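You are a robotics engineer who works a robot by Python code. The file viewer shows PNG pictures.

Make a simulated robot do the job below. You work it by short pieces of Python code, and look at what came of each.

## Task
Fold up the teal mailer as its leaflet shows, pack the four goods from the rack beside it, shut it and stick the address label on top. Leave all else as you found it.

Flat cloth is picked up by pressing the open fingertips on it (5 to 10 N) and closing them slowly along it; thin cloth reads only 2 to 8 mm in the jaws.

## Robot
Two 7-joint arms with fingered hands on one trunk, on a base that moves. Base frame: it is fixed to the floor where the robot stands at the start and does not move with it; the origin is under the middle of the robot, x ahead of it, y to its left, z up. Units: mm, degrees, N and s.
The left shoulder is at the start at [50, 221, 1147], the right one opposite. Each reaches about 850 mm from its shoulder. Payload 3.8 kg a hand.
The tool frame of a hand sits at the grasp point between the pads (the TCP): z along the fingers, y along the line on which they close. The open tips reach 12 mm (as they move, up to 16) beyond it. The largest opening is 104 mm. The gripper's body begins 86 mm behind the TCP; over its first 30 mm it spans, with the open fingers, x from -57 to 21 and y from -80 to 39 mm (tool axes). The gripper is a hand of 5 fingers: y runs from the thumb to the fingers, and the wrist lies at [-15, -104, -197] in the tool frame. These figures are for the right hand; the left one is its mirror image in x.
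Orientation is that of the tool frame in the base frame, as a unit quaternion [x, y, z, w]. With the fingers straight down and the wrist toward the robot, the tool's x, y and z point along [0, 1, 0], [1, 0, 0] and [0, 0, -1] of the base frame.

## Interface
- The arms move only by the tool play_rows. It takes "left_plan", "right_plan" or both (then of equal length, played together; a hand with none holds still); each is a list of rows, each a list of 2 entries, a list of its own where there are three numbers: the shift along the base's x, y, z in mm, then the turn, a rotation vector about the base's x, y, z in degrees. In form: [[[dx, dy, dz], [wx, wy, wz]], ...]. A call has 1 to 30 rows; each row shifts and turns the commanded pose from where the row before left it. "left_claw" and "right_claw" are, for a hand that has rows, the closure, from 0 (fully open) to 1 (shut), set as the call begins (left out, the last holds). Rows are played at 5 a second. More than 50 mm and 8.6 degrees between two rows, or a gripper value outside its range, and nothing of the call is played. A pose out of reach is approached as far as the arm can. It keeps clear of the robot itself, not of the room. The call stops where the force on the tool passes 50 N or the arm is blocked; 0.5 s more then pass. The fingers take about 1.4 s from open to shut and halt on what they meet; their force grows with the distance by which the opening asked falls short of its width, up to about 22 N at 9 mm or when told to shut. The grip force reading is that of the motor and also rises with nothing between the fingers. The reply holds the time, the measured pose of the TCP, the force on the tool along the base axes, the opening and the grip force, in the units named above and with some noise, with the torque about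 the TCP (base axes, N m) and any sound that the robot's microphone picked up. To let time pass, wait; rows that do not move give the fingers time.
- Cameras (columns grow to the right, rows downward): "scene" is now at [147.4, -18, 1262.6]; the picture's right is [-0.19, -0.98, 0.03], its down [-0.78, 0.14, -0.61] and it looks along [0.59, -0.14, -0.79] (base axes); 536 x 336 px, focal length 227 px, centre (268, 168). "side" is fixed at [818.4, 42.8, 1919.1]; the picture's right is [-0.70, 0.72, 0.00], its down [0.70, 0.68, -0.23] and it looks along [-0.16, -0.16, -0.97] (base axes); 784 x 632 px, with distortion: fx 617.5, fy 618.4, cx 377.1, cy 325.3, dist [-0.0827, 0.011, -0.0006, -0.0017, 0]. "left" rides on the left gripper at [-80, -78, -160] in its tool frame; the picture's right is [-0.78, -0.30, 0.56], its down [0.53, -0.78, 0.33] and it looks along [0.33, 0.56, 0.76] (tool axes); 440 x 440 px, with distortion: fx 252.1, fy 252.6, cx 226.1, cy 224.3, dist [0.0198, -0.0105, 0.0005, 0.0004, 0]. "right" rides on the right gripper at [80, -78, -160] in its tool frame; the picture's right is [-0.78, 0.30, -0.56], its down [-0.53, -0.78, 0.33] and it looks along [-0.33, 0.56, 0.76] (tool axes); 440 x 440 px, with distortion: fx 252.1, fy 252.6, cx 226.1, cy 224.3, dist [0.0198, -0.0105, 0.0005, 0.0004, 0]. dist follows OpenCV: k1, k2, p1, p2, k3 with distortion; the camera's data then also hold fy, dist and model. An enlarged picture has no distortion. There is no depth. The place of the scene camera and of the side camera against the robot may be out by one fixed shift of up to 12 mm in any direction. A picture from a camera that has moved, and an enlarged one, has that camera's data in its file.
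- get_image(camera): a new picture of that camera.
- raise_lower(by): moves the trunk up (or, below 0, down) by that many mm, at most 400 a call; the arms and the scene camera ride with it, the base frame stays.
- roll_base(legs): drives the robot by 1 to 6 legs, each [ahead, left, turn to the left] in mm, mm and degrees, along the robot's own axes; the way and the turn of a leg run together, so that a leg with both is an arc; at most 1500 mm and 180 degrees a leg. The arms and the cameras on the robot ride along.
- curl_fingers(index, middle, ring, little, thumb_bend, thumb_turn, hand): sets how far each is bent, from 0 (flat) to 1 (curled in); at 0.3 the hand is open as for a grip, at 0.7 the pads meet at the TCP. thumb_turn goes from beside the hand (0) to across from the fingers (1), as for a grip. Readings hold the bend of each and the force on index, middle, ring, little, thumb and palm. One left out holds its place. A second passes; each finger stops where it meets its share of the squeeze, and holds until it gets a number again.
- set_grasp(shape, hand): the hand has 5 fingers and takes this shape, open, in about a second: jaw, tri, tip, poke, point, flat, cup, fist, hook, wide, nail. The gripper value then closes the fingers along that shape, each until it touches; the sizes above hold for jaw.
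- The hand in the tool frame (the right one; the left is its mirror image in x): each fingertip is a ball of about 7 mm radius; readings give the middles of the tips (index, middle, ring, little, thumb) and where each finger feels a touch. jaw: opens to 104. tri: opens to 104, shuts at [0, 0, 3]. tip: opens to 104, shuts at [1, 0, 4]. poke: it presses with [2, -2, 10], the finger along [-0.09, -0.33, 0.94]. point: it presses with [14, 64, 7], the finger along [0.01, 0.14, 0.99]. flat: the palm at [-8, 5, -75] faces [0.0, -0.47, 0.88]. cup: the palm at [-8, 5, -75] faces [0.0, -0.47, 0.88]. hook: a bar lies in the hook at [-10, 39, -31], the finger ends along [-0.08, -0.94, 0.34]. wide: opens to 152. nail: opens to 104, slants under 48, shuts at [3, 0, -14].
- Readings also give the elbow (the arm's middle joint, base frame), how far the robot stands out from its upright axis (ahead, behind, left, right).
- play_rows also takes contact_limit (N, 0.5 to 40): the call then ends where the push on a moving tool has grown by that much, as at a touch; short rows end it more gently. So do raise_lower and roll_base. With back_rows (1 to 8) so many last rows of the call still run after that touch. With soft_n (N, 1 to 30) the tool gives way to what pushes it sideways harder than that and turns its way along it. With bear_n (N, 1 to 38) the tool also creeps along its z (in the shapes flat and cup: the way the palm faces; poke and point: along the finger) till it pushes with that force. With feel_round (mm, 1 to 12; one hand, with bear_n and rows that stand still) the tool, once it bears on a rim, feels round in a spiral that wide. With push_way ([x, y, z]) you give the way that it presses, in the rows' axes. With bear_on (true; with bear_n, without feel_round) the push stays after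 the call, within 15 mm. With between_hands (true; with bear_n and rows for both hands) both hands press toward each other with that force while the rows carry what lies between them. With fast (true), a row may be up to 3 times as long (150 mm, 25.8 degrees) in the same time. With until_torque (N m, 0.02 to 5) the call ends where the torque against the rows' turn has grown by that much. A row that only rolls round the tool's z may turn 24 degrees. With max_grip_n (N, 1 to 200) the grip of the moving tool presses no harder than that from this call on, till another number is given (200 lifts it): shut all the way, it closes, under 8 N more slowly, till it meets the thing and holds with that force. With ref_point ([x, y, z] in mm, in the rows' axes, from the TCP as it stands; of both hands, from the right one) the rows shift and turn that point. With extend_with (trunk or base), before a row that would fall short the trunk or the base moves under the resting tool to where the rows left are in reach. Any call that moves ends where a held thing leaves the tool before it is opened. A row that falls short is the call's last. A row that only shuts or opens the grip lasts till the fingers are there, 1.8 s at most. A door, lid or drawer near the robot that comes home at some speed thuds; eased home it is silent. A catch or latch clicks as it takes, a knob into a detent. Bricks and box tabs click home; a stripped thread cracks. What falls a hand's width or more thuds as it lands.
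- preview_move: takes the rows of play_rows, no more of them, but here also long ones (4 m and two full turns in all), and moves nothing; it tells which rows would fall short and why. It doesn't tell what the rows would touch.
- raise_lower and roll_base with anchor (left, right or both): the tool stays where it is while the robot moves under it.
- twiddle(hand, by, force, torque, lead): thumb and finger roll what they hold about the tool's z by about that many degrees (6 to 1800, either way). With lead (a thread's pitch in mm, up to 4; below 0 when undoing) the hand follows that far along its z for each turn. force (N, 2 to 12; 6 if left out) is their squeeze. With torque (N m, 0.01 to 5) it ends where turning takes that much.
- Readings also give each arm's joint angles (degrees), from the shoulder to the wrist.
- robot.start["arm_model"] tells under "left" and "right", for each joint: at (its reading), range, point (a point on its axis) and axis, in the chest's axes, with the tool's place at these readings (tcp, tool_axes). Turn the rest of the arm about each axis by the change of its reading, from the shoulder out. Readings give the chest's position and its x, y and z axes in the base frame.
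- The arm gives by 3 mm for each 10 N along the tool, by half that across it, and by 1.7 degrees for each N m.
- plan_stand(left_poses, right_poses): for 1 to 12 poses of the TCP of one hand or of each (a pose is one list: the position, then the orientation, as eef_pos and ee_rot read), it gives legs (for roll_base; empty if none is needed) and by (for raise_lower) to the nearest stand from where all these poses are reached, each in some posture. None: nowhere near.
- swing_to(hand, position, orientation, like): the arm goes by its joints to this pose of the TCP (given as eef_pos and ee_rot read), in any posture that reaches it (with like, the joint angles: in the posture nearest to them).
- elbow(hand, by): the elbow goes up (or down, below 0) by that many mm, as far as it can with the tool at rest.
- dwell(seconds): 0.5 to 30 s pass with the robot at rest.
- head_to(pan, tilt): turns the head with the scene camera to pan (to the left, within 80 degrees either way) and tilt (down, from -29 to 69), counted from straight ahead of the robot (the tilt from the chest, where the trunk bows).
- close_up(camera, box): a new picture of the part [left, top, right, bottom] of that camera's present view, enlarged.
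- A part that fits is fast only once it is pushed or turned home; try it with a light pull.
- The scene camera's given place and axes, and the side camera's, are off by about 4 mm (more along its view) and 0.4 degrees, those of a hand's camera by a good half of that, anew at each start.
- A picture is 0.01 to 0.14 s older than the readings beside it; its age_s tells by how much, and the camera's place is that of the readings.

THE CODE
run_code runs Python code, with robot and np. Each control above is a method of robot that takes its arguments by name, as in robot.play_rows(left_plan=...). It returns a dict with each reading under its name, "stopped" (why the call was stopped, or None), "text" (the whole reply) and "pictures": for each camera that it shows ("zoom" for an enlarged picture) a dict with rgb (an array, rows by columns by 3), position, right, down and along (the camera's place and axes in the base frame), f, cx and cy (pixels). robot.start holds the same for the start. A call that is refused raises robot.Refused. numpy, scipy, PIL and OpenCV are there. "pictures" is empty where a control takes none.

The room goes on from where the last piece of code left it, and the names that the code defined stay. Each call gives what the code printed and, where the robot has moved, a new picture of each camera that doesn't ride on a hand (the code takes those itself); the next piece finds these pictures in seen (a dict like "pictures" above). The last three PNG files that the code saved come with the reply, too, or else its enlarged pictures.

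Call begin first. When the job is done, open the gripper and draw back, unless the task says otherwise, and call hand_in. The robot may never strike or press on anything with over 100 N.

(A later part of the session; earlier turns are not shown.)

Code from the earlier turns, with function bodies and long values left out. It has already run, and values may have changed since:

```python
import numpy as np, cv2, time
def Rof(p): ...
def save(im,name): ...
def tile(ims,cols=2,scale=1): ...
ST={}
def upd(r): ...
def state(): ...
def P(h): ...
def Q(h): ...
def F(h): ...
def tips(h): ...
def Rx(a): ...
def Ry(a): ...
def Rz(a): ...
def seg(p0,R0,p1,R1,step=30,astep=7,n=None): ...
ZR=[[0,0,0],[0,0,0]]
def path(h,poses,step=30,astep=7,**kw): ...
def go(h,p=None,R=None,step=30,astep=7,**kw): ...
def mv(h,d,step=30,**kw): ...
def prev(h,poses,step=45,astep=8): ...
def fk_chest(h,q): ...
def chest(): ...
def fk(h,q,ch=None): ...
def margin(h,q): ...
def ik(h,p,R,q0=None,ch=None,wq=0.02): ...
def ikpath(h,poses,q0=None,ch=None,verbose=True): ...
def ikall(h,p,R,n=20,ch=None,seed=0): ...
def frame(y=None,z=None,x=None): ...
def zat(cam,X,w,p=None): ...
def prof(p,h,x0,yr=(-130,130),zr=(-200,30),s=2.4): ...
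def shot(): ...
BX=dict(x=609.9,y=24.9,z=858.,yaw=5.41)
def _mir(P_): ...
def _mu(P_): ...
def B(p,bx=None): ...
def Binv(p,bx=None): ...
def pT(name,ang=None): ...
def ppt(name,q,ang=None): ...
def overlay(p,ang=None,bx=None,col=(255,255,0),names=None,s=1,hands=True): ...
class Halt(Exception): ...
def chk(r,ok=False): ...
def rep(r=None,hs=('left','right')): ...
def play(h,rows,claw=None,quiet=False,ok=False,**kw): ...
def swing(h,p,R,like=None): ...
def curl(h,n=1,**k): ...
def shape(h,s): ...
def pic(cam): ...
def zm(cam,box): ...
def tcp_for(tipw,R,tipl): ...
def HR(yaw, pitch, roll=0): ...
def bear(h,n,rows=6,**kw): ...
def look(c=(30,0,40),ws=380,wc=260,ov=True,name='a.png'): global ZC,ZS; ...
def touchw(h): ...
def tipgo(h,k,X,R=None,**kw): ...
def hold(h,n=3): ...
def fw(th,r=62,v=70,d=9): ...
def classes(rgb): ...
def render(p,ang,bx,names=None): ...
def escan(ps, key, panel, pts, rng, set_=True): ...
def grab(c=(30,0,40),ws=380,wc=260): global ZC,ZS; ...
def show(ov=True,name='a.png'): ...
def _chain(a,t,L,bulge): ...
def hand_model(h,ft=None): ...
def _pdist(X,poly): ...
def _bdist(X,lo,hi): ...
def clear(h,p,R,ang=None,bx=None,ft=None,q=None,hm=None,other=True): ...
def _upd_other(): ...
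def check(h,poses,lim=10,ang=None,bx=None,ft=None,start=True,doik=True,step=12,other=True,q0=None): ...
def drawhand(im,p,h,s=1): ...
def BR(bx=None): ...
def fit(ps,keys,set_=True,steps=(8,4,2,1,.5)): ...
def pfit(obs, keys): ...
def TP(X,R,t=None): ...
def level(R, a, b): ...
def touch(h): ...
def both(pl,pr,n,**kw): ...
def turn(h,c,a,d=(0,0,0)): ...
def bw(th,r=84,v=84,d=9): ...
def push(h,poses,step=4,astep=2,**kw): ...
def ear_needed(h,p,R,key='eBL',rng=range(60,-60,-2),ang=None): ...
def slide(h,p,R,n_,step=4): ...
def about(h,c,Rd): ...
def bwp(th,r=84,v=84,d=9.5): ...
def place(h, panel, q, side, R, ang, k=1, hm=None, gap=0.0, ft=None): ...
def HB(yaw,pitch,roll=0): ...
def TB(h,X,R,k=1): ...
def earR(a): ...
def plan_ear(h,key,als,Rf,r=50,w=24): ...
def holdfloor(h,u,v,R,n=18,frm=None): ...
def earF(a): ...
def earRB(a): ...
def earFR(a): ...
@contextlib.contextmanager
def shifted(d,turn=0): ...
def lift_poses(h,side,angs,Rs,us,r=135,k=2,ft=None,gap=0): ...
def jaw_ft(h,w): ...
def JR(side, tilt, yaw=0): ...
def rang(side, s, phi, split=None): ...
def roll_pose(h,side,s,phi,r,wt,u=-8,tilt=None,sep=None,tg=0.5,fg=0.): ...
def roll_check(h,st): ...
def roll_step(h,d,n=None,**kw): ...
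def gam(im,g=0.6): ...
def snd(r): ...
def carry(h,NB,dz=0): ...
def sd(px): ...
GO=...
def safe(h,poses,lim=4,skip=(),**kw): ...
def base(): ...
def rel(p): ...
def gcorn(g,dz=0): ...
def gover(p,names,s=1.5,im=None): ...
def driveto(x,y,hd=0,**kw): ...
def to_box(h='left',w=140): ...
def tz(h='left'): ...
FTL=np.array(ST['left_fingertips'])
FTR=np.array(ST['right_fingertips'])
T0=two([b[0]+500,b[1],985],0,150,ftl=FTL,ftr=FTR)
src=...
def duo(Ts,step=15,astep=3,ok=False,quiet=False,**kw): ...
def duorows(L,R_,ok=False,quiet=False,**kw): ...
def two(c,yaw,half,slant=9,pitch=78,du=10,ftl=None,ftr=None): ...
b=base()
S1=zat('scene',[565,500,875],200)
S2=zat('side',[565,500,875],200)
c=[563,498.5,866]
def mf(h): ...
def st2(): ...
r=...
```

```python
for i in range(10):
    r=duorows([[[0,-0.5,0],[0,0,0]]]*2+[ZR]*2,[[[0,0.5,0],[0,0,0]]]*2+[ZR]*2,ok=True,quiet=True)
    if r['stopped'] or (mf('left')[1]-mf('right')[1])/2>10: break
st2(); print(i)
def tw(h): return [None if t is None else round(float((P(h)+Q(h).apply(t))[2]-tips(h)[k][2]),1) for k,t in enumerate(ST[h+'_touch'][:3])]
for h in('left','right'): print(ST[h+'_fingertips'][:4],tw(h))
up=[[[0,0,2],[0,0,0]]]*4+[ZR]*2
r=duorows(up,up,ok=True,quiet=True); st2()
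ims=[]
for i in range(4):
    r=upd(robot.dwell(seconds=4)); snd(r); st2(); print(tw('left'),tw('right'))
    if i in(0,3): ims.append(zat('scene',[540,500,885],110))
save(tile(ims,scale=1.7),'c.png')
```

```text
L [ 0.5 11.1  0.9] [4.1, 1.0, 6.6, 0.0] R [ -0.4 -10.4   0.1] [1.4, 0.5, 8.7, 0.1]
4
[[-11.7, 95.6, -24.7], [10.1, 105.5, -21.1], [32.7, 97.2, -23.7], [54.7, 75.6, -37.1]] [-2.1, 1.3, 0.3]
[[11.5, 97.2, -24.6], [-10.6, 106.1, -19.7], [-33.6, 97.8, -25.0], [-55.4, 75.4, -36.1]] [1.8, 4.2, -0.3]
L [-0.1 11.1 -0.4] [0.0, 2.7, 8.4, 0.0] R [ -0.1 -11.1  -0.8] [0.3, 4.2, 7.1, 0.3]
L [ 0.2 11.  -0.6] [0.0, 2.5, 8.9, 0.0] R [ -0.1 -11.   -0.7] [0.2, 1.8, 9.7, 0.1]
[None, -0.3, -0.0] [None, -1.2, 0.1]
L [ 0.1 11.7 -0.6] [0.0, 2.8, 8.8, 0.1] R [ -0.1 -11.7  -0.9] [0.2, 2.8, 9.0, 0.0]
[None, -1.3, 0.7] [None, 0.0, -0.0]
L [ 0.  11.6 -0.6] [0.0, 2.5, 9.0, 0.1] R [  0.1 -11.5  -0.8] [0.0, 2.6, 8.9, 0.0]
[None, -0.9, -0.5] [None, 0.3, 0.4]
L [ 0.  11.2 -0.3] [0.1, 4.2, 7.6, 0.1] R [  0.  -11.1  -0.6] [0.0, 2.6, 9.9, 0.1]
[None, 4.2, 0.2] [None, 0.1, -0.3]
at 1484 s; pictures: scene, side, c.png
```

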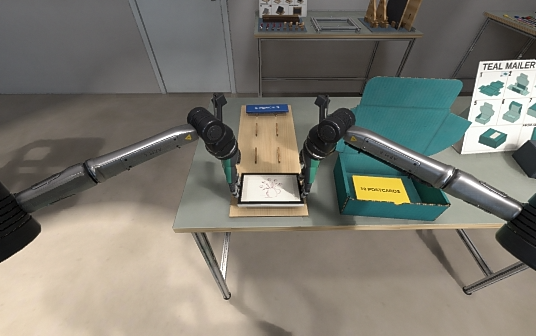

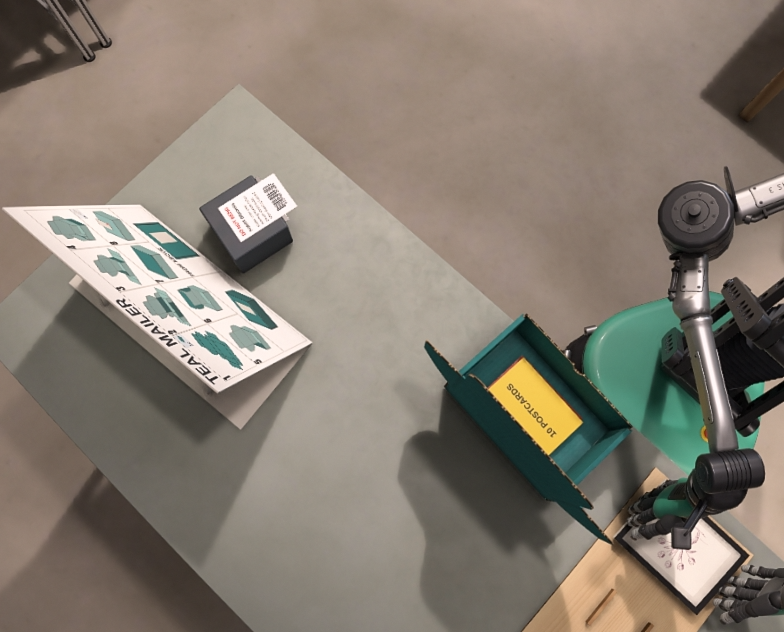

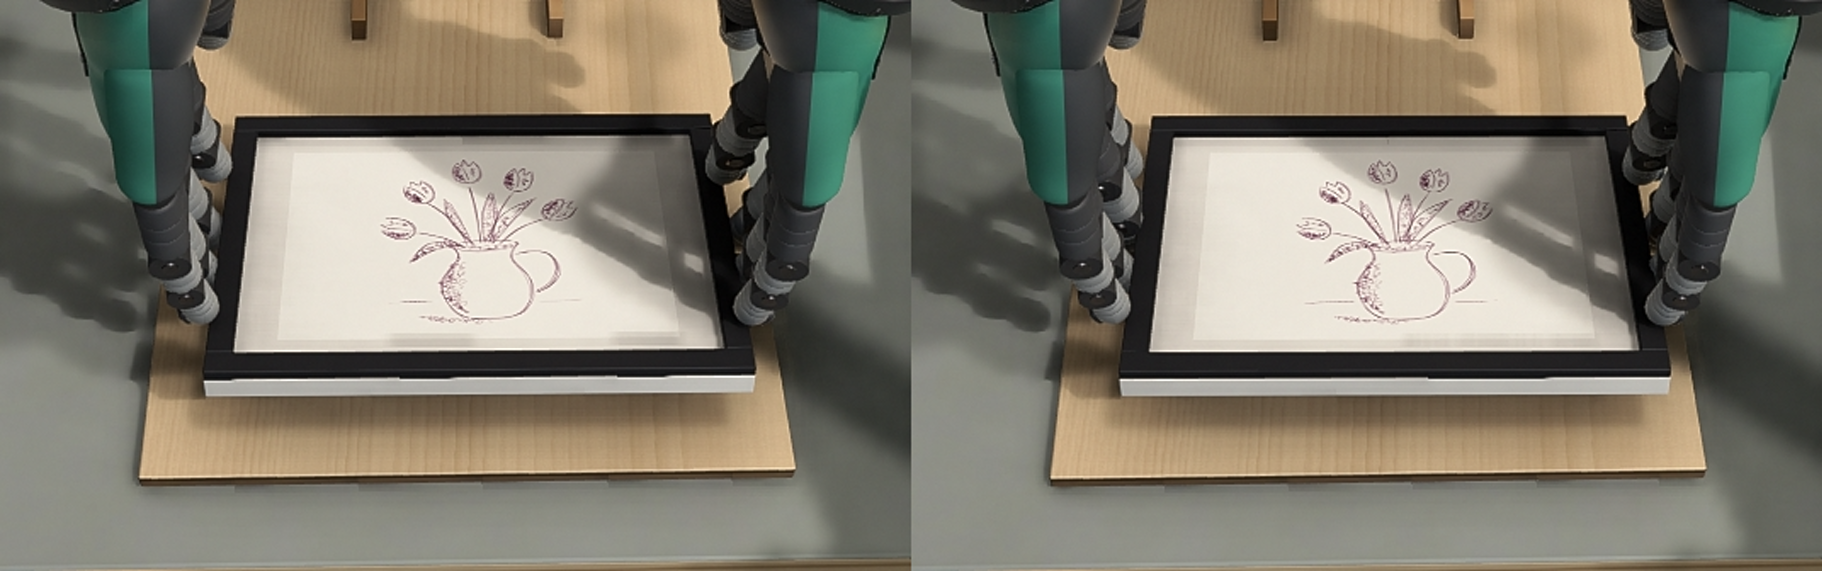

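```python
r=duorows(up,up,ok=True,quiet=True); st2()
r=upd(robot.dwell(seconds=3)); st2(); print(tw('left'),tw('right'))
S1=zat('scene',[560,500,890],120); S2=zat('side',[565,500,890],170); L1=pic('left'); R1=pic('right')
save(tile([S1,S2],scale=1.25),'b.png'); save(tile([L1,R1],scale=2),'c.png')
print(tips('left')[1:3],tips('right')[1:3])
```

```text
L [ 0.3  9.6 -0.8] [0.1, 1.0, 9.3, 0.1] R [ -0.  -10.1  -1.1] [0.0, 0.7, 9.3, 0.5]
L [ 0.1 11.1 -0.8] [0.0, 4.2, 7.9, 0.2] R [ -0.1 -11.1  -0.8] [0.0, 2.1, 10.2, 0.6]
[None, 2.9, -0.6] [None, -0.2, -1.0]
[[572.9 590.1 883.2]
 [551.  589.1 888.1]] [[573.3 401.6 881. ]
 [550.1 402.8 885.7]]
at 1488 s; pictures: scene, side, b.png, c.png
```

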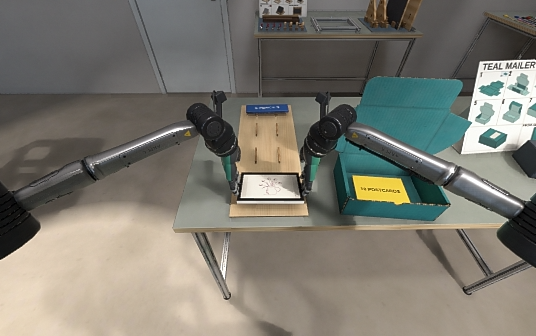

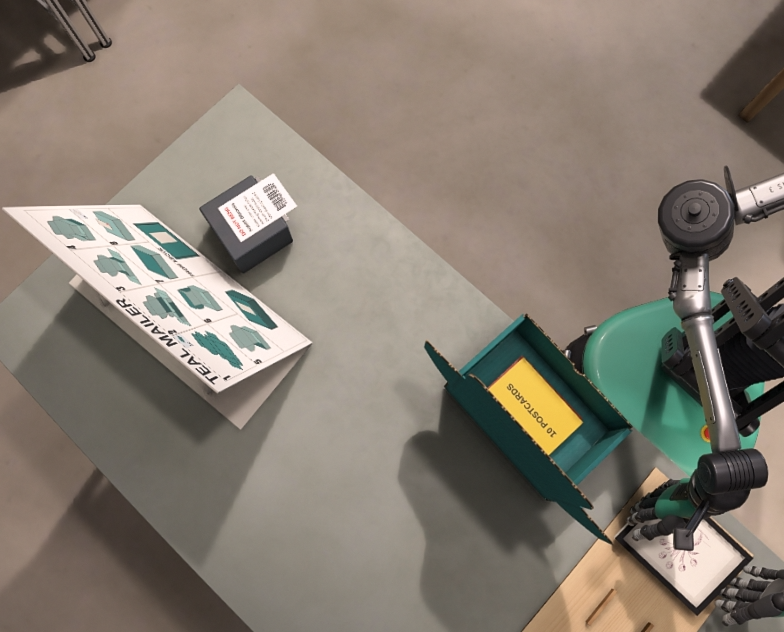

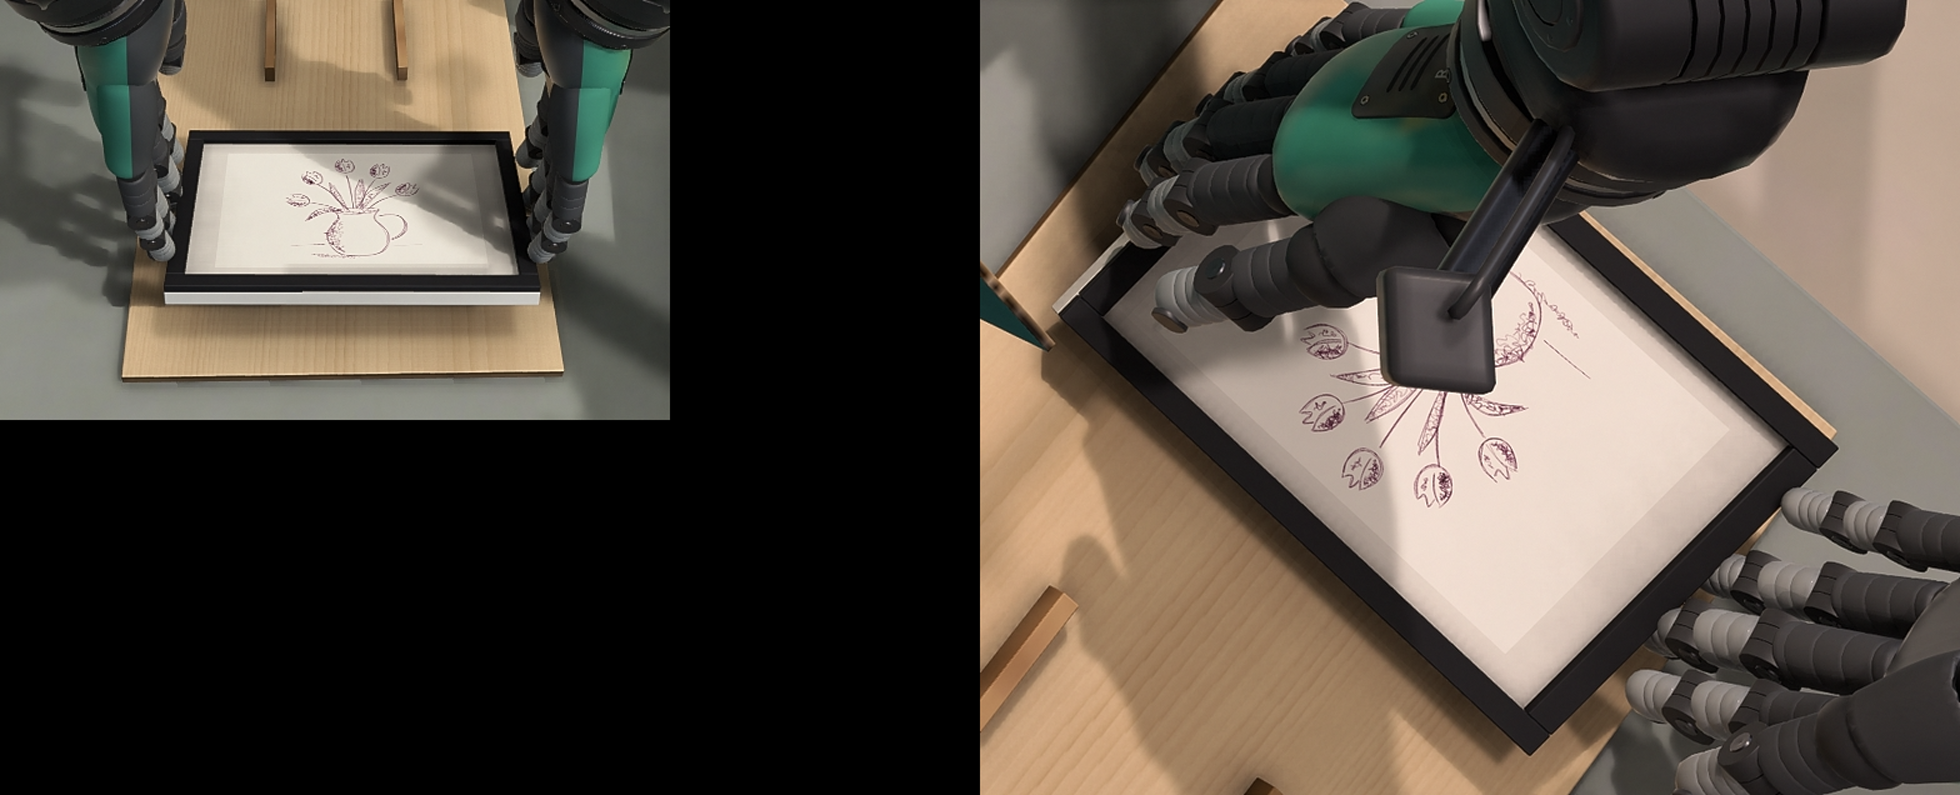

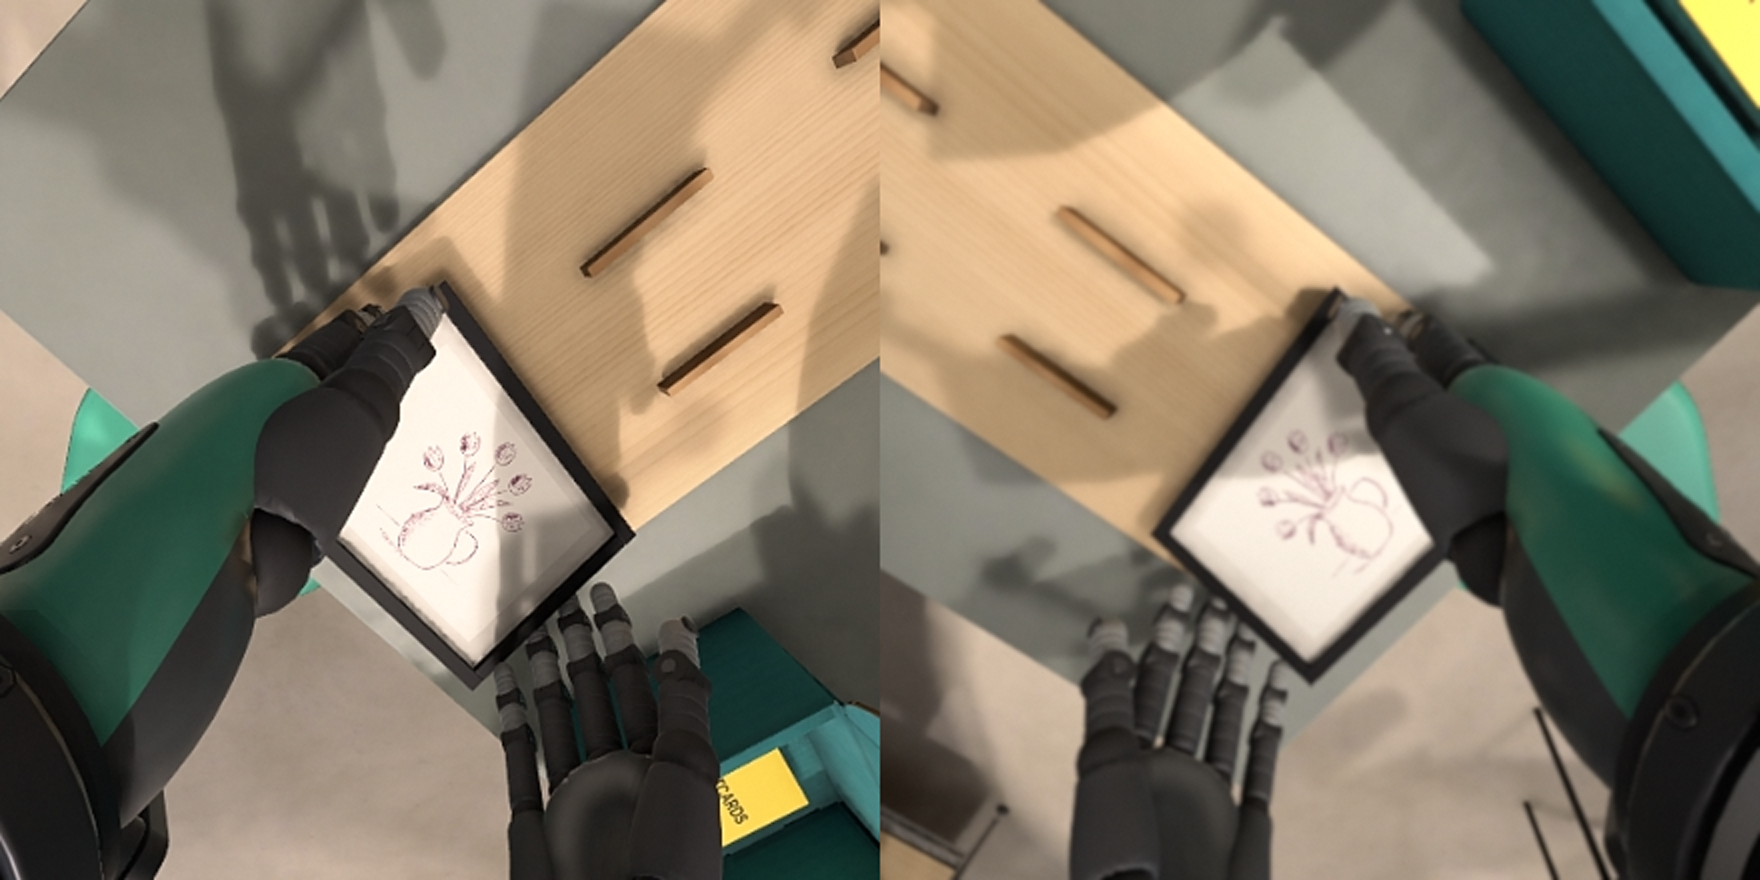

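```python
dn=[[[0,0,-1.6],[0,0,0]]]*10+[ZR]*2
r=duorows(dn,dn,ok=True,quiet=True); st2()
r=duorows([[[0,2,0],[0,0,0]]]*11+[ZR],[[[0,-2,0],[0,0,0]]]*11+[ZR],ok=True,quiet=True); snd(r)
def two(c,yaw,half,slant=9,pitch=78,du=10,ftl=None,ftr=None,roll=90):
    out={}
    for h,sg,ft in (('left',1,ftl),('right',-1,ftr)):
        R=Rz(yaw)*Rx(-sg*slant)*HR(0,pitch,-roll*sg)
        X=np.array(c)+Rz(yaw).apply([du,sg*half,0])
        out[h]=(tcp_for(X,R,ft[1]),R)
    return out
FL2=np.array([[-11.7,95.6,-24.7],[10.3,105.8,-20.5],[32.9,97.4,-24.2],[54.7,75.6,-37],[-51.6,49.1,-45.9]]); FR2=FL2*[-1,1,1]
KW=dict(slant=11,pitch=73,du=16,roll=86,ftl=FL2,ftr=FR2)
duo(two([563,497,872],0,113,**KW),step=4,quiet=True)
S1=zat('scene',[560,500,880],120); S2=zat('side',[565,500,880],170)
save(tile([gover(S1,['frame'],1.7),gover(S2,['frame'],1.1)]),'c.png')
T=two([563,497,865.5],0,97.5,**KW)
print((T['left'][0]+T['left'][1].apply(FL2)).round(1).tolist())
```

```text
L [-0.7 10.9  1.7] [0.7, 0.9, 9.6, 0.1] R [  0.3 -11.2  -0.1] [0.3, 2.8, 8.4, 0.0]
[[596.7, 592.8, 882.5], [579.0, 594.5, 865.5], [554.7, 593.8, 867.4], [526.3, 594.3, 885.0], [619.5, 587.4, 943.0]]
at 1495 s; pictures: scene, side, c.png
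```

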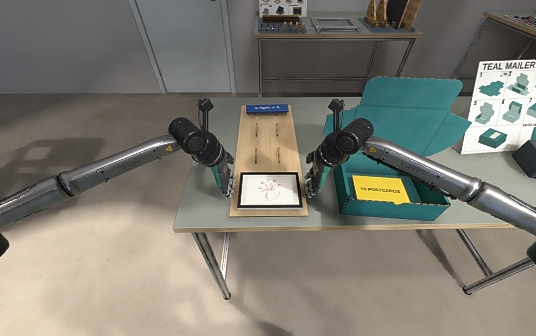

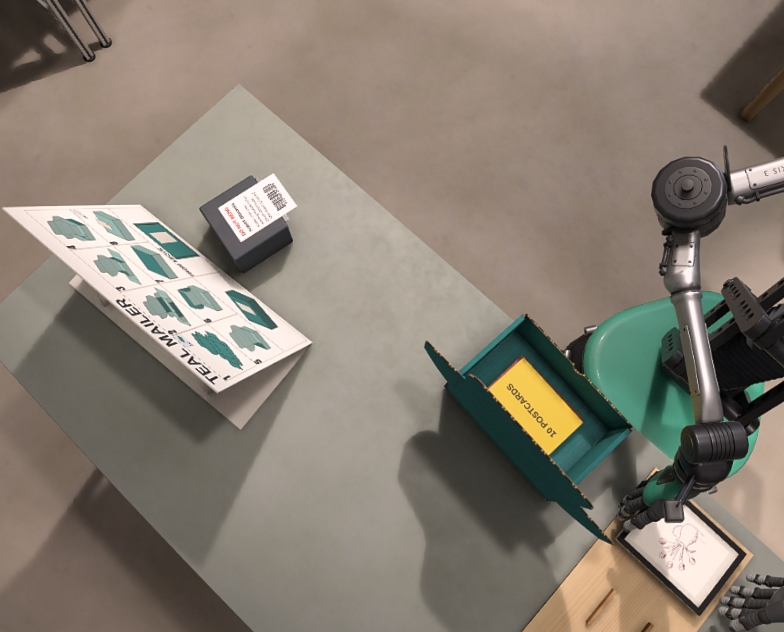

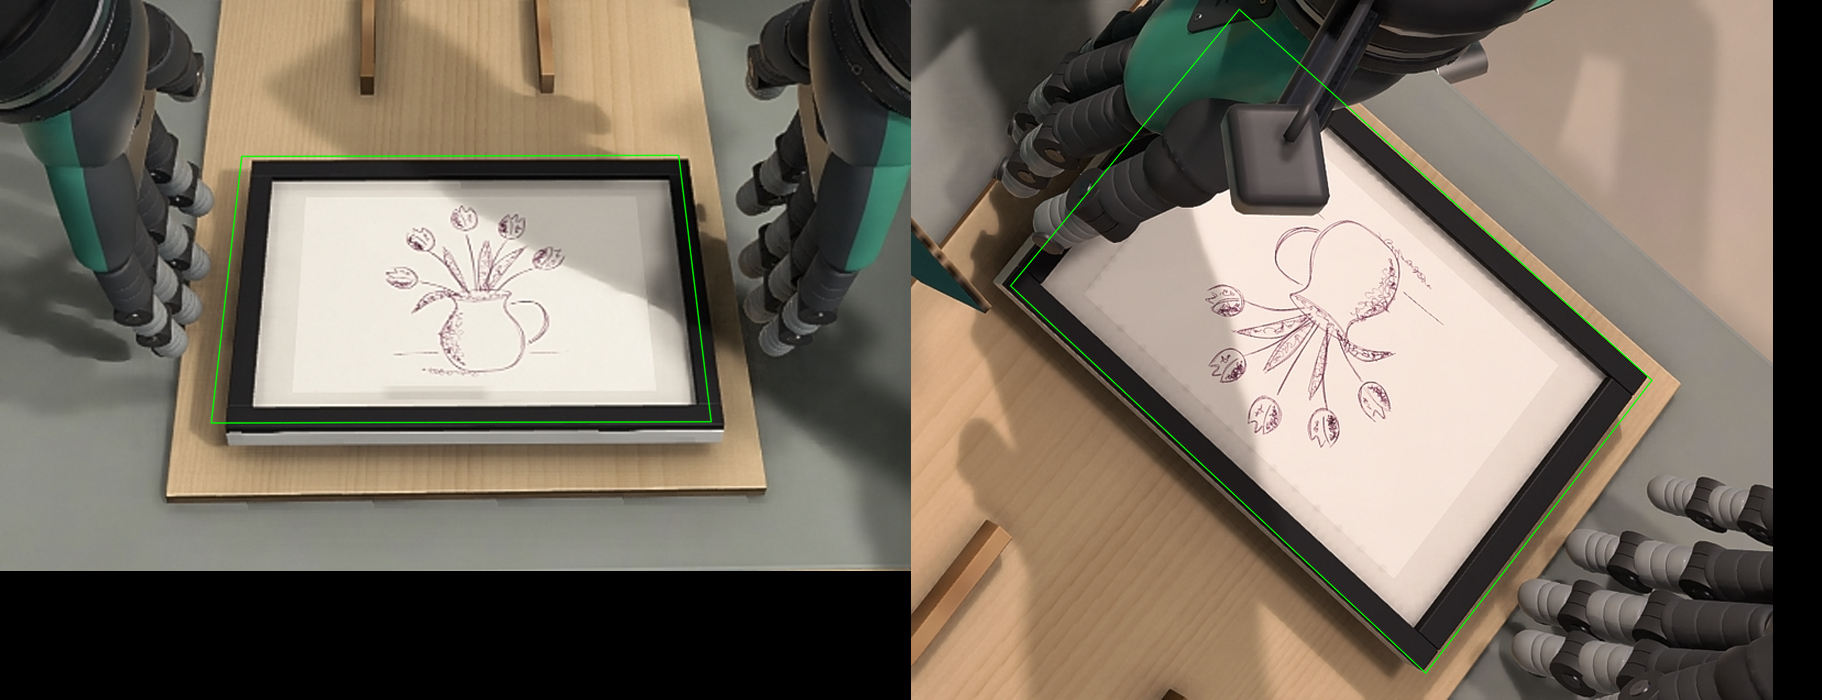

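```python
GO['frame'].update(c=[563,495.5,880],yaw=0.0)
c=[563,495.5,869]
duo([two(c,0,110,**KW),two(c,0,100,**KW)],step=3,quiet=True)
for i in range(22):
    r=duorows([[[0,-0.5,0],[0,0,0]]]*2+[ZR]*2,[[[0,0.5,0],[0,0,0]]]*2+[ZR]*2,ok=True,quiet=True)
    if r['stopped'] or (mf('left')[1]-mf('right')[1])/2>10.5: break
st2(); print(i)
for h in('left','right'): print(tips(h)[:4].round(1).tolist())
r=duorows(up,up,ok=True,quiet=True); st2()
r=duorows(up,up,ok=True,quiet=True); st2()
ims=[]
for i in range(3):
    r=upd(robot.dwell(seconds=4)); snd(r); st2(); print(tw('left'),tw('right'))
    if i in(0,2): ims.append(zat('scene',[550,497,890],110))
g=dict(GO['frame']); GO['frame']['c']=[563,495.5,895]
save(tile([gover(z,['frame'],1.7) for z in ims]),'c.png')
```

```text
L [ 0.2 10.4 -0. ] [0.2, 5.7, 4.7, 0.0] R [ -0.2 -10.9  -0.5] [0.1, 4.9, 5.9, 0.0]
13
[[595.5, 587.2, 885.0], [578.0, 588.1, 867.6], [554.5, 588.3, 869.1], [525.7, 587.0, 886.0]]
[[598.0, 400.8, 885.4], [578.6, 398.2, 867.5], [554.9, 397.5, 871.3], [526.7, 399.8, 888.1]]
L [ 0.2 11.  -1. ] [0.1, 5.9, 4.9, 0.1] R [  0.2 -10.9  -0.7] [0.0, 4.7, 6.1, 0.0]
L [-0.2 10.9 -1. ] [0.1, 5.6, 5.1, 0.0] R [ -0.1 -11.1  -1. ] [0.1, 5.0, 5.7, 0.0]
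L [ 0.1 10.8 -0.8] [0.0, 5.7, 4.4, 0.0] R [ -0.1 -10.7  -0.8] [0.0, 4.8, 5.4, 0.1]
[None, 0.5, -0.2] [None, 0.5, -0.7]
L [ 0.2 10.9 -0.7] [0.0, 6.7, 4.2, 0.1] R [ -0.  -11.1  -0.8] [0.1, 5.4, 5.6, 0.0]
[None, -0.9, 1.0] [None, 0.1, -0.4]
L [ 0.1 10.8 -0.9] [0.0, 6.3, 4.6, 0.0] R [ -0.3 -10.7  -0.8] [0.1, 5.5, 5.3, 0.0]
[None, -0.1, -0.2] [None, -1.8, -0.5]
at 1528 s; pictures: scene, side, c.png
```

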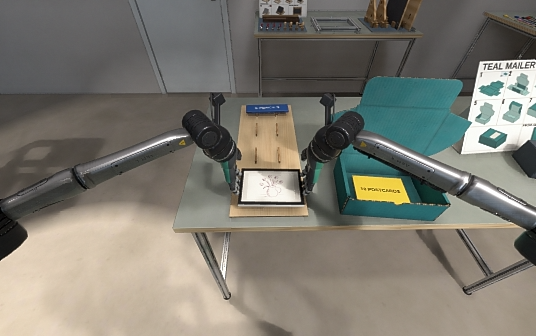

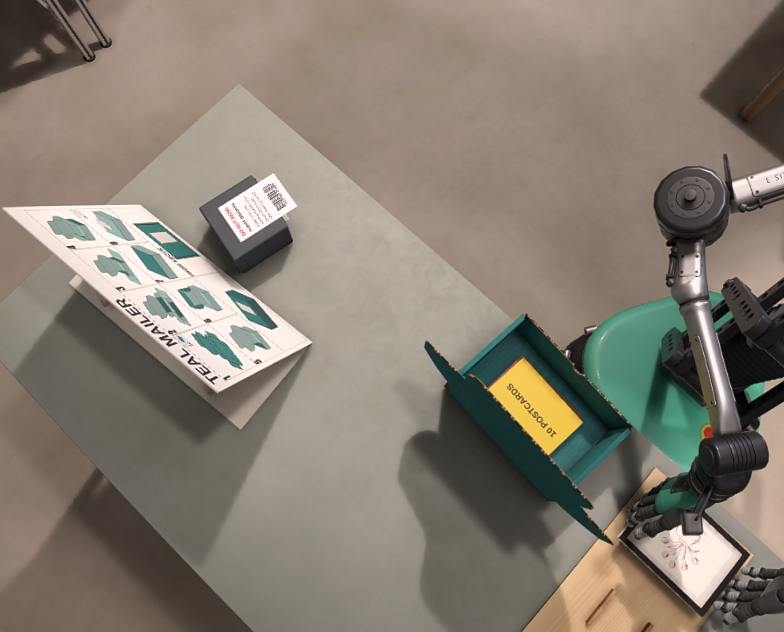

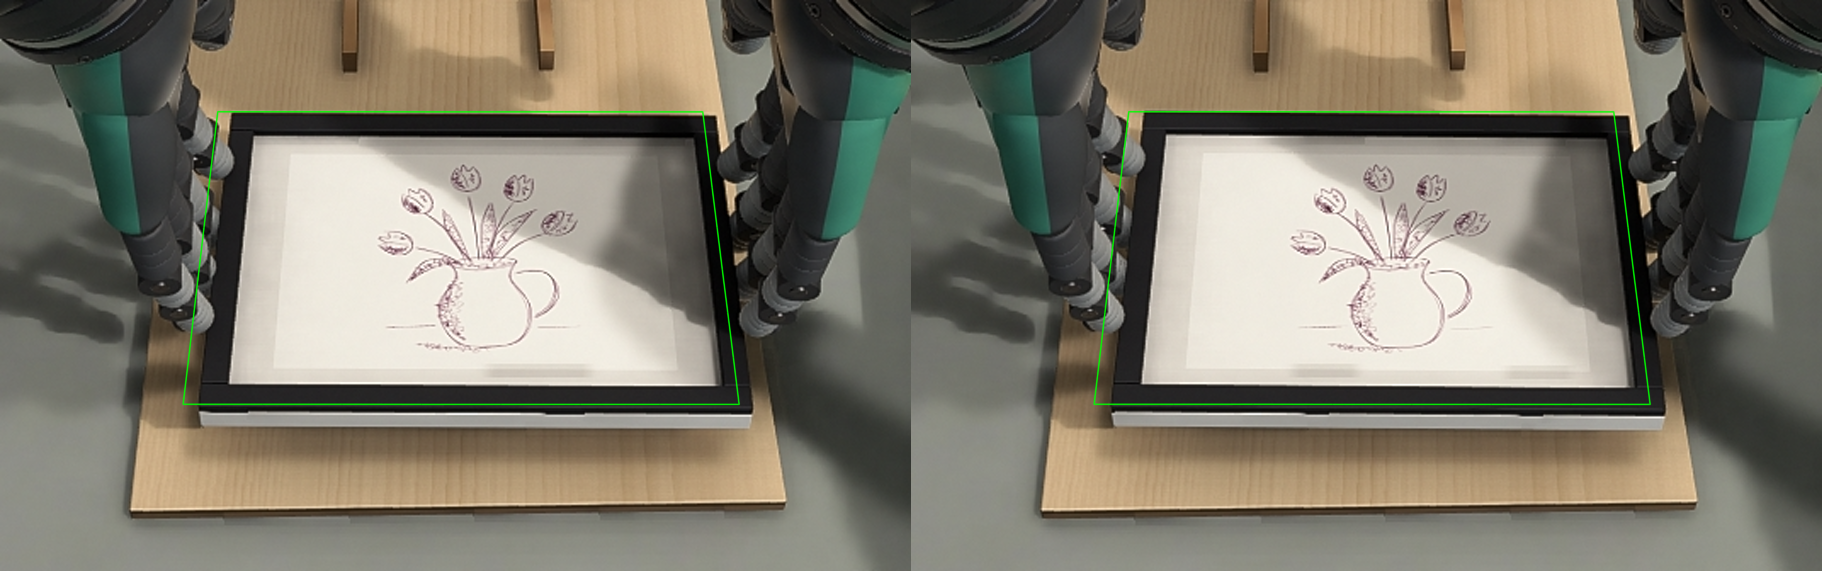

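```python
def dsh(d,step=8,tail=2,**kw):
    d=np.array(d,float); n=max(1,int(np.ceil(np.linalg.norm(d)/step))); rows=[[(d/n).tolist(),[0,0,0]]]*n+[ZR]*tail
    return duorows(rows,rows,ok=True,quiet=True,**kw)
dsh([0,0,-11],3); st2()
r=upd(robot.roll_base(legs=[[0,-15,0]])); rep(r); state(); st2(); print(base())
```

```text
L [ 0.2 10.8 -1.1] [0.0, 7.0, 3.6, 0.0] R [ -0.3 -10.8  -0.8] [0.1, 5.2, 5.2, 0.1]
l p [565.2 500.6 952.3] F [ 1.5 10.4 -1.6] w 95.8 ff [0.0, 6.8, 3.6, 0.0, 0.0, 0.0] q [56, 37, -69, 96, -118, 63, -41]
r p [566.  455.6 952.8] F [ -0.1 -10.2  -0.7] w 96.2 ff [0.1, 4.6, 5.9, 0.1, 0.0, 0.1] q [53, 38, -65, 96, -119, 65, -43]
L [-0.1 11.  -1.1] [0.0, 6.7, 4.8, 0.0] R [ -0.3 -11.   -0.7] [0.1, 6.9, 4.7, 0.0]
[ 44.9 482.6  -0.2]
at 1532 s; pictures: scene, side
```

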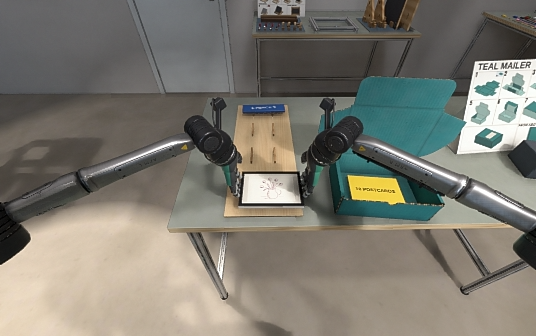

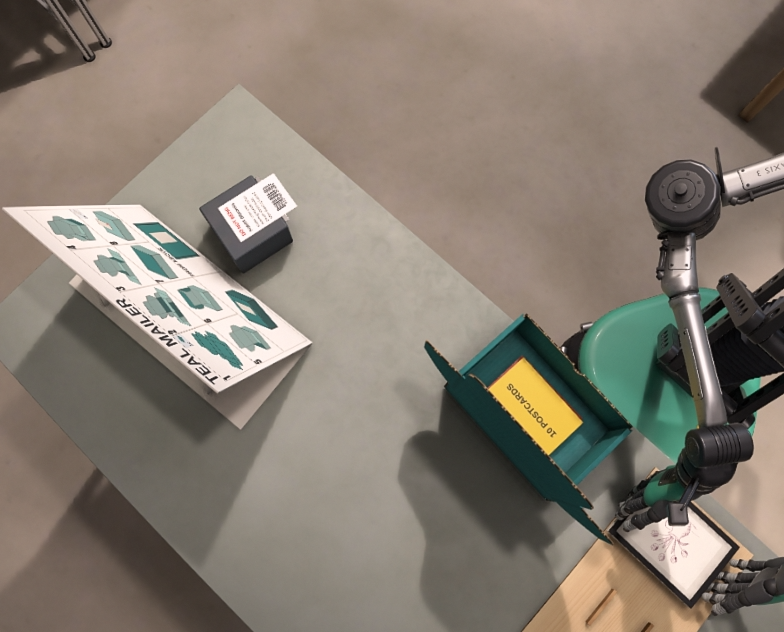

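```python
def fc():
    a=tips('left')[1:3]; b=tips('right')[1:3]; d=a.mean(0)-b.mean(0); yaw=np.degrees(np.arctan2(-d[0],d[1]))
    return (a.mean(0)+b.mean(0))/2-Rz(yaw).apply([3.5,0,0]),yaw
dsh([-5,0,92],8); st2(); print(fc())
c,yw=fc(); b=base(); loc=Rz(-b[2]).apply(c-[b[0],b[1],0])
hd=b[2]+BX['yaw']-yw
tb=B([-12,0,0])-Rz(hd).apply(loc); print(tb,hd)
driveto(tb[0],tb[1],hd); state(); st2()
c,yw=fc(); print(Binv(c),yw)
ps=grab([0,0,60],380,260); fit(ps,['x','y','yaw'],set_=False); show(True)
```

```text
L [ 0.  10.3 -0.7] [0.1, 6.1, 4.6, 0.1] R [ -0.2 -10.6  -0.6] [0.0, 3.7, 7.0, 0.0]
(array([559. , 478. , 966.3]), np.float64(0.39023475130072266))
[  43.5  216.1 -114.3] -5.3902347513007225
base [ 40.1 222.2  -5.3]
L [ 1.1 10.4 -0.8] [0.1, 6.2, 4.5, 0.0] R [ -1.4 -10.3  -1.3] [0.0, 4.2, 6.7, 0.1]
[-23.1   7.2 113.6] -4.890070663089903
fit x=568.5 y=164.0 yaw=-4.6
at 1540 s; pictures: scene, side, a.png
```

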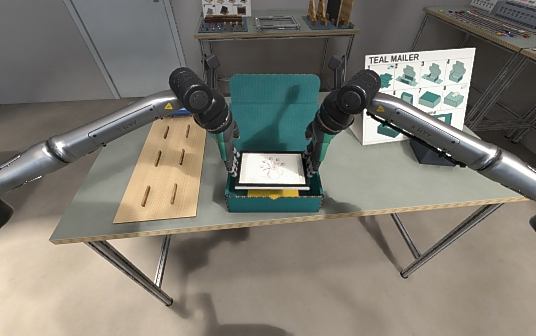

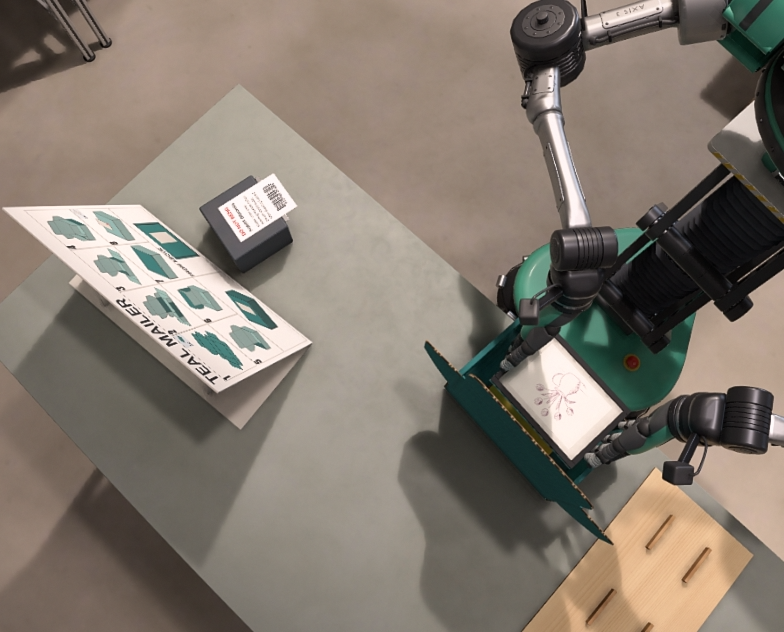

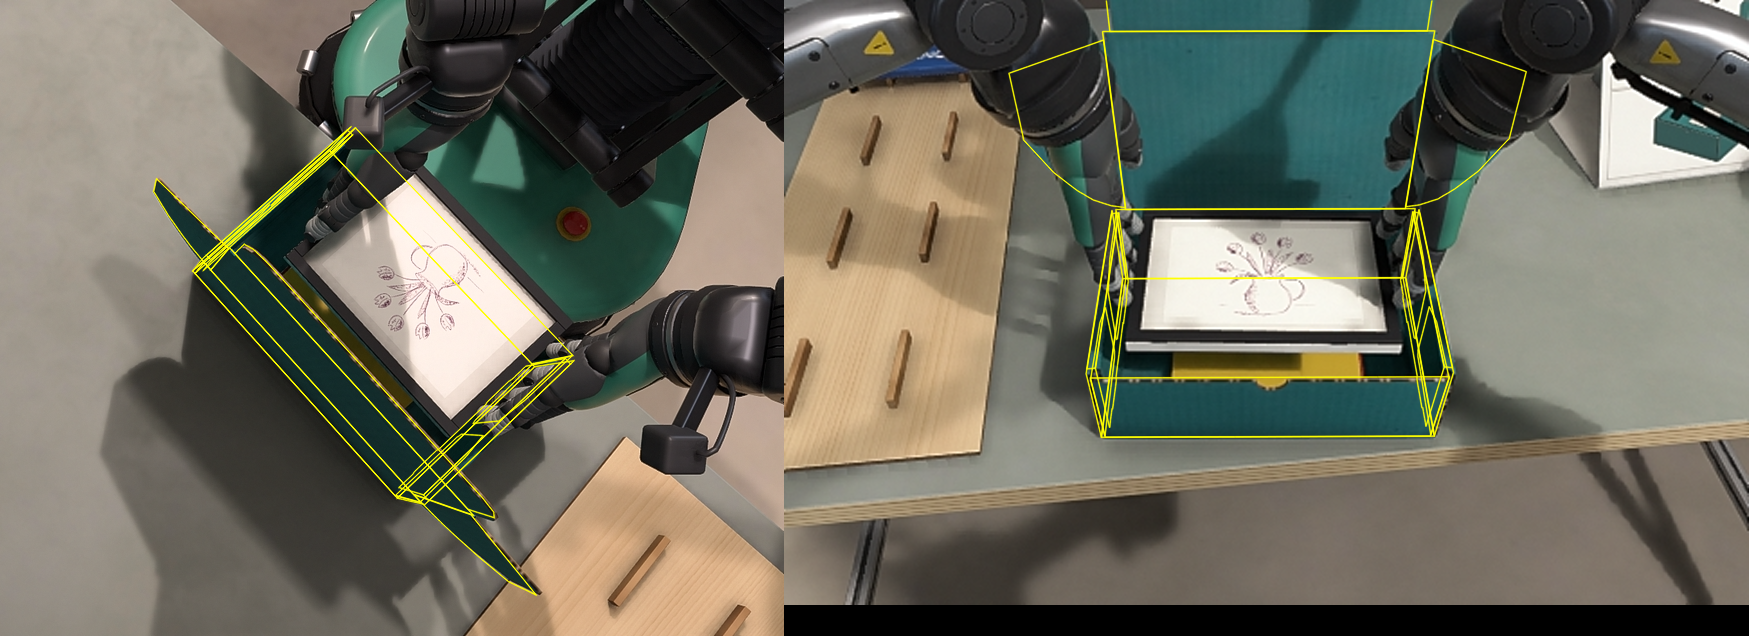

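```python
U=BR().apply([1,0,0]); V=BR().apply([0,1,0])
c,yw=fc(); cb=Binv(c)
dsh(BR().apply([5-cb[0],-cb[1],0]),5); c,yw=fc(); cb=Binv(c); print(cb,yw); st2()
for h in('left','right'): check(h,[(P(h)+[0,0,19-cb[2]],None)],lim=15,doik=True)
dsh([0,0,70-cb[2]],6); st2(); print(Binv(fc()[0]))
ps=grab([0,0,60],300,170); show(True)
```

```text
[  4.4   1.5 115.9] -5.001846902412894
L [ 1.4 10.4 -0.7] [0.0, 7.3, 3.2, 0.0] R [ -1.1 -10.3  -0.9] [0.6, 4.7, 6.0, 0.0]
0 [575. 187. 949.] q [57, 33, -69, 89, -117, 62, -44] err 0 marg 46 rL:ring0 2 iL:ring0 1 eFL:ring1 6 sL:ring0 9 eBL:middle1 13 floor:middle_tip 12 table:middle_tip 13
0 [571. 142. 948.] q [54, 36, -65, 90, -117, 63, -48] err 0 marg 45 rR:little1 4 iR:little1 3 eFR:little1 8 sR:little1 11 floor:middle_tip 10 table:middle_tip 12
L [ 0.9 10.2 -0.7] [0.0, 5.6, 3.9, 0.1] R [ -1. -10.  -1.] [0.3, 4.3, 5.2, 0.0]
[ 5.  -0.2 68.8]
at 1545 s; pictures: scene, side, a.png
```

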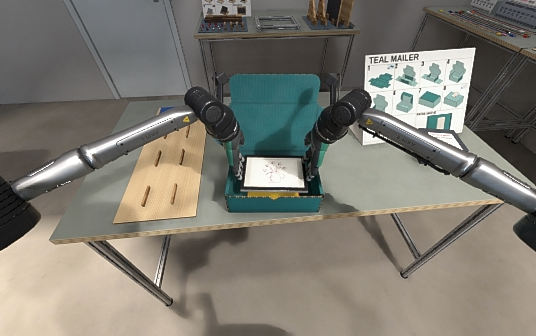

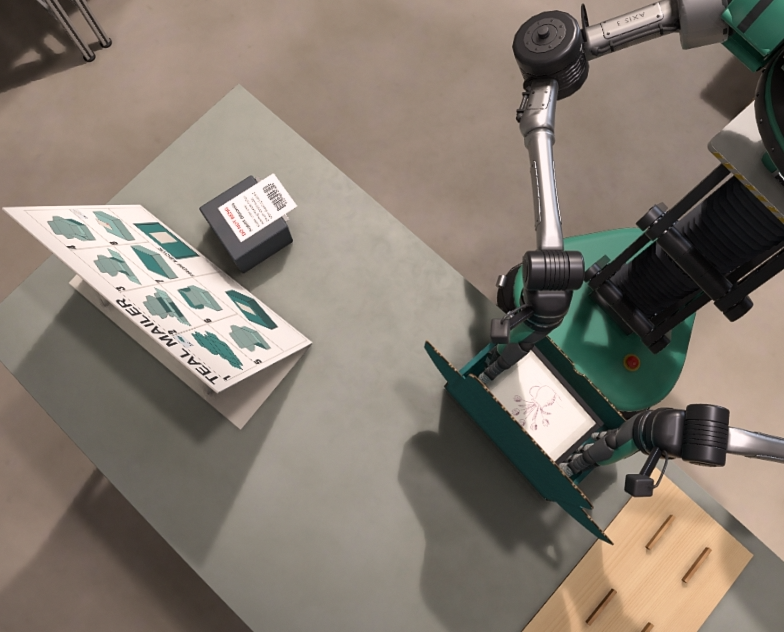

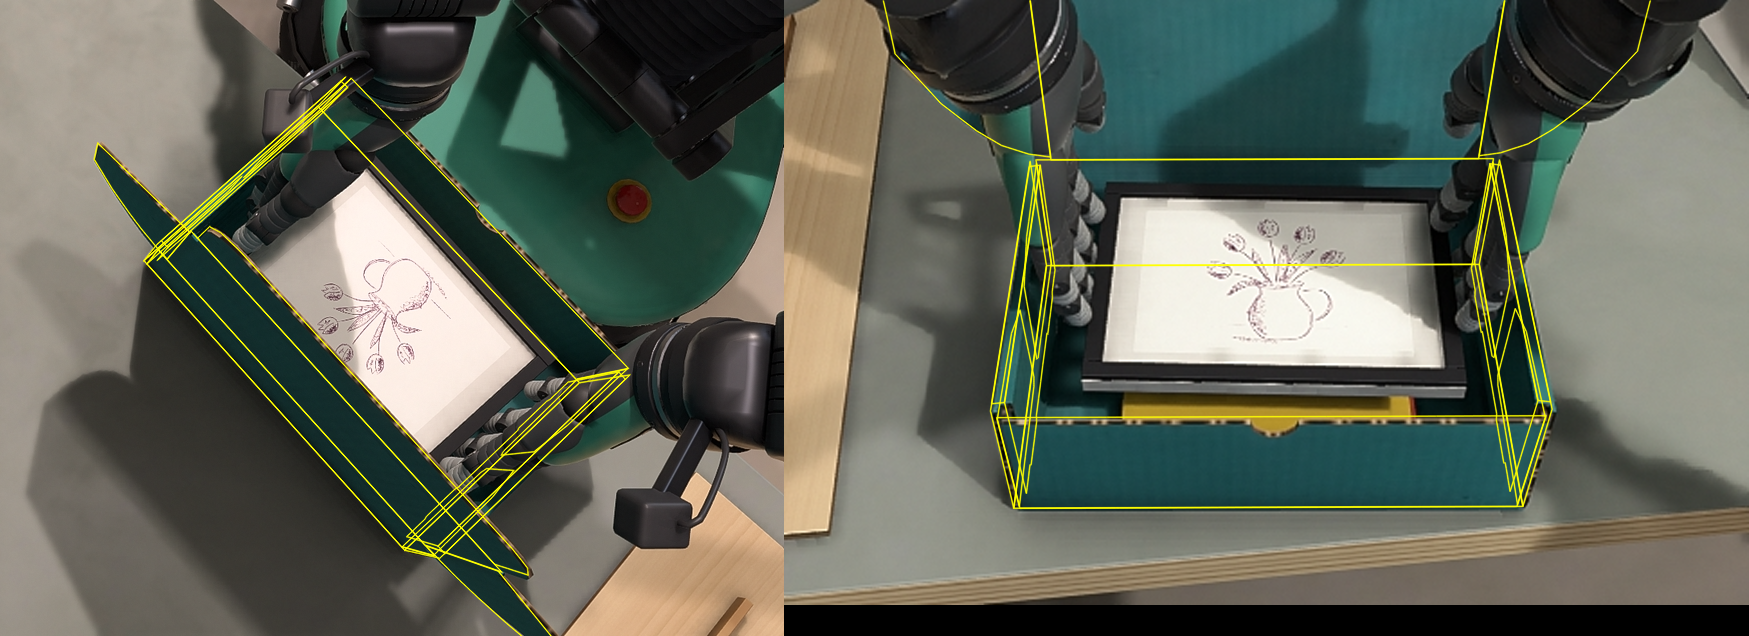

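```python
for i in range(30):
    w=Binv(fc()[0])[2]
    dz=8 if w>40 else (4 if w>28 else 2)
    r=dsh([0,0,-dz],4); fz=mf('left')[2]+mf('right')[2]
    print(round(Binv(fc()[0])[2],1),round(fz,1),end=' '); st2(); snd(r)
    if fz>1.0 or r['stopped'] or w<14: break
ps=grab([0,0,40],300,170); show(False)
```

```text
59.9 -1.9 L [ 1.6  9.8 -1.1] [0.1, 5.6, 4.0, 0.1] R [-1.2 -9.6 -0.8] [0.0, 4.3, 5.5, 0.0]
51.7 -1.6 L [ 1.5  9.8 -1.1] [0.0, 5.4, 4.5, 0.0] R [-0.7 -9.5 -0.5] [0.1, 3.9, 5.8, 0.0]
45.1 -2.4 L [ 1.2  9.8 -1.3] [0.0, 6.1, 4.0, 0.0] R [-1.1 -9.8 -1.1] [0.0, 4.0, 6.0, 0.0]
36.7 -1.8 L [ 1.4 10.4 -1.1] [0.0, 4.7, 6.6, 0.1] R [ -1.1 -10.7  -0.8] [0.1, 5.1, 6.3, 0.0]
33.2 -1.7 L [ 1.3  9.4 -0.9] [0.1, 6.6, 2.7, 0.0] R [-1.3 -9.7 -0.8] [0.0, 4.2, 5.1, 0.0]
28.4 -1.8 L [ 1.4  9.  -1. ] [0.1, 6.8, 2.7, 0.1] R [-1.1 -9.4 -0.8] [0.3, 4.2, 5.2, 0.0]
24.8 -1.5 L [ 1.2  9.4 -0.6] [0.0, 6.6, 2.7, 0.0] R [-1.1 -9.6 -0.9] [0.0, 4.3, 5.2, 0.0]
22.7 -1.6 L [ 1.4  9.2 -0.8] [0.1, 6.8, 2.5, 0.0] R [-1.1 -9.5 -0.8] [0.1, 4.5, 4.9, 0.0]
20.2 -1.2 L [ 1.4  9.3 -0.9] [0.1, 7.0, 3.0, 0.0] R [ -1.5 -10.1  -0.3] [0.0, 4.2, 5.9, 0.1]
19.4 1.6 L [ 1.5 10.   0.6] [0.0, 7.6, 2.8, 0.0] R [-1.1 -9.6  1. ] [0.0, 4.5, 5.6, 0.1]
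at 1556 s; pictures: scene, side, a.png
```

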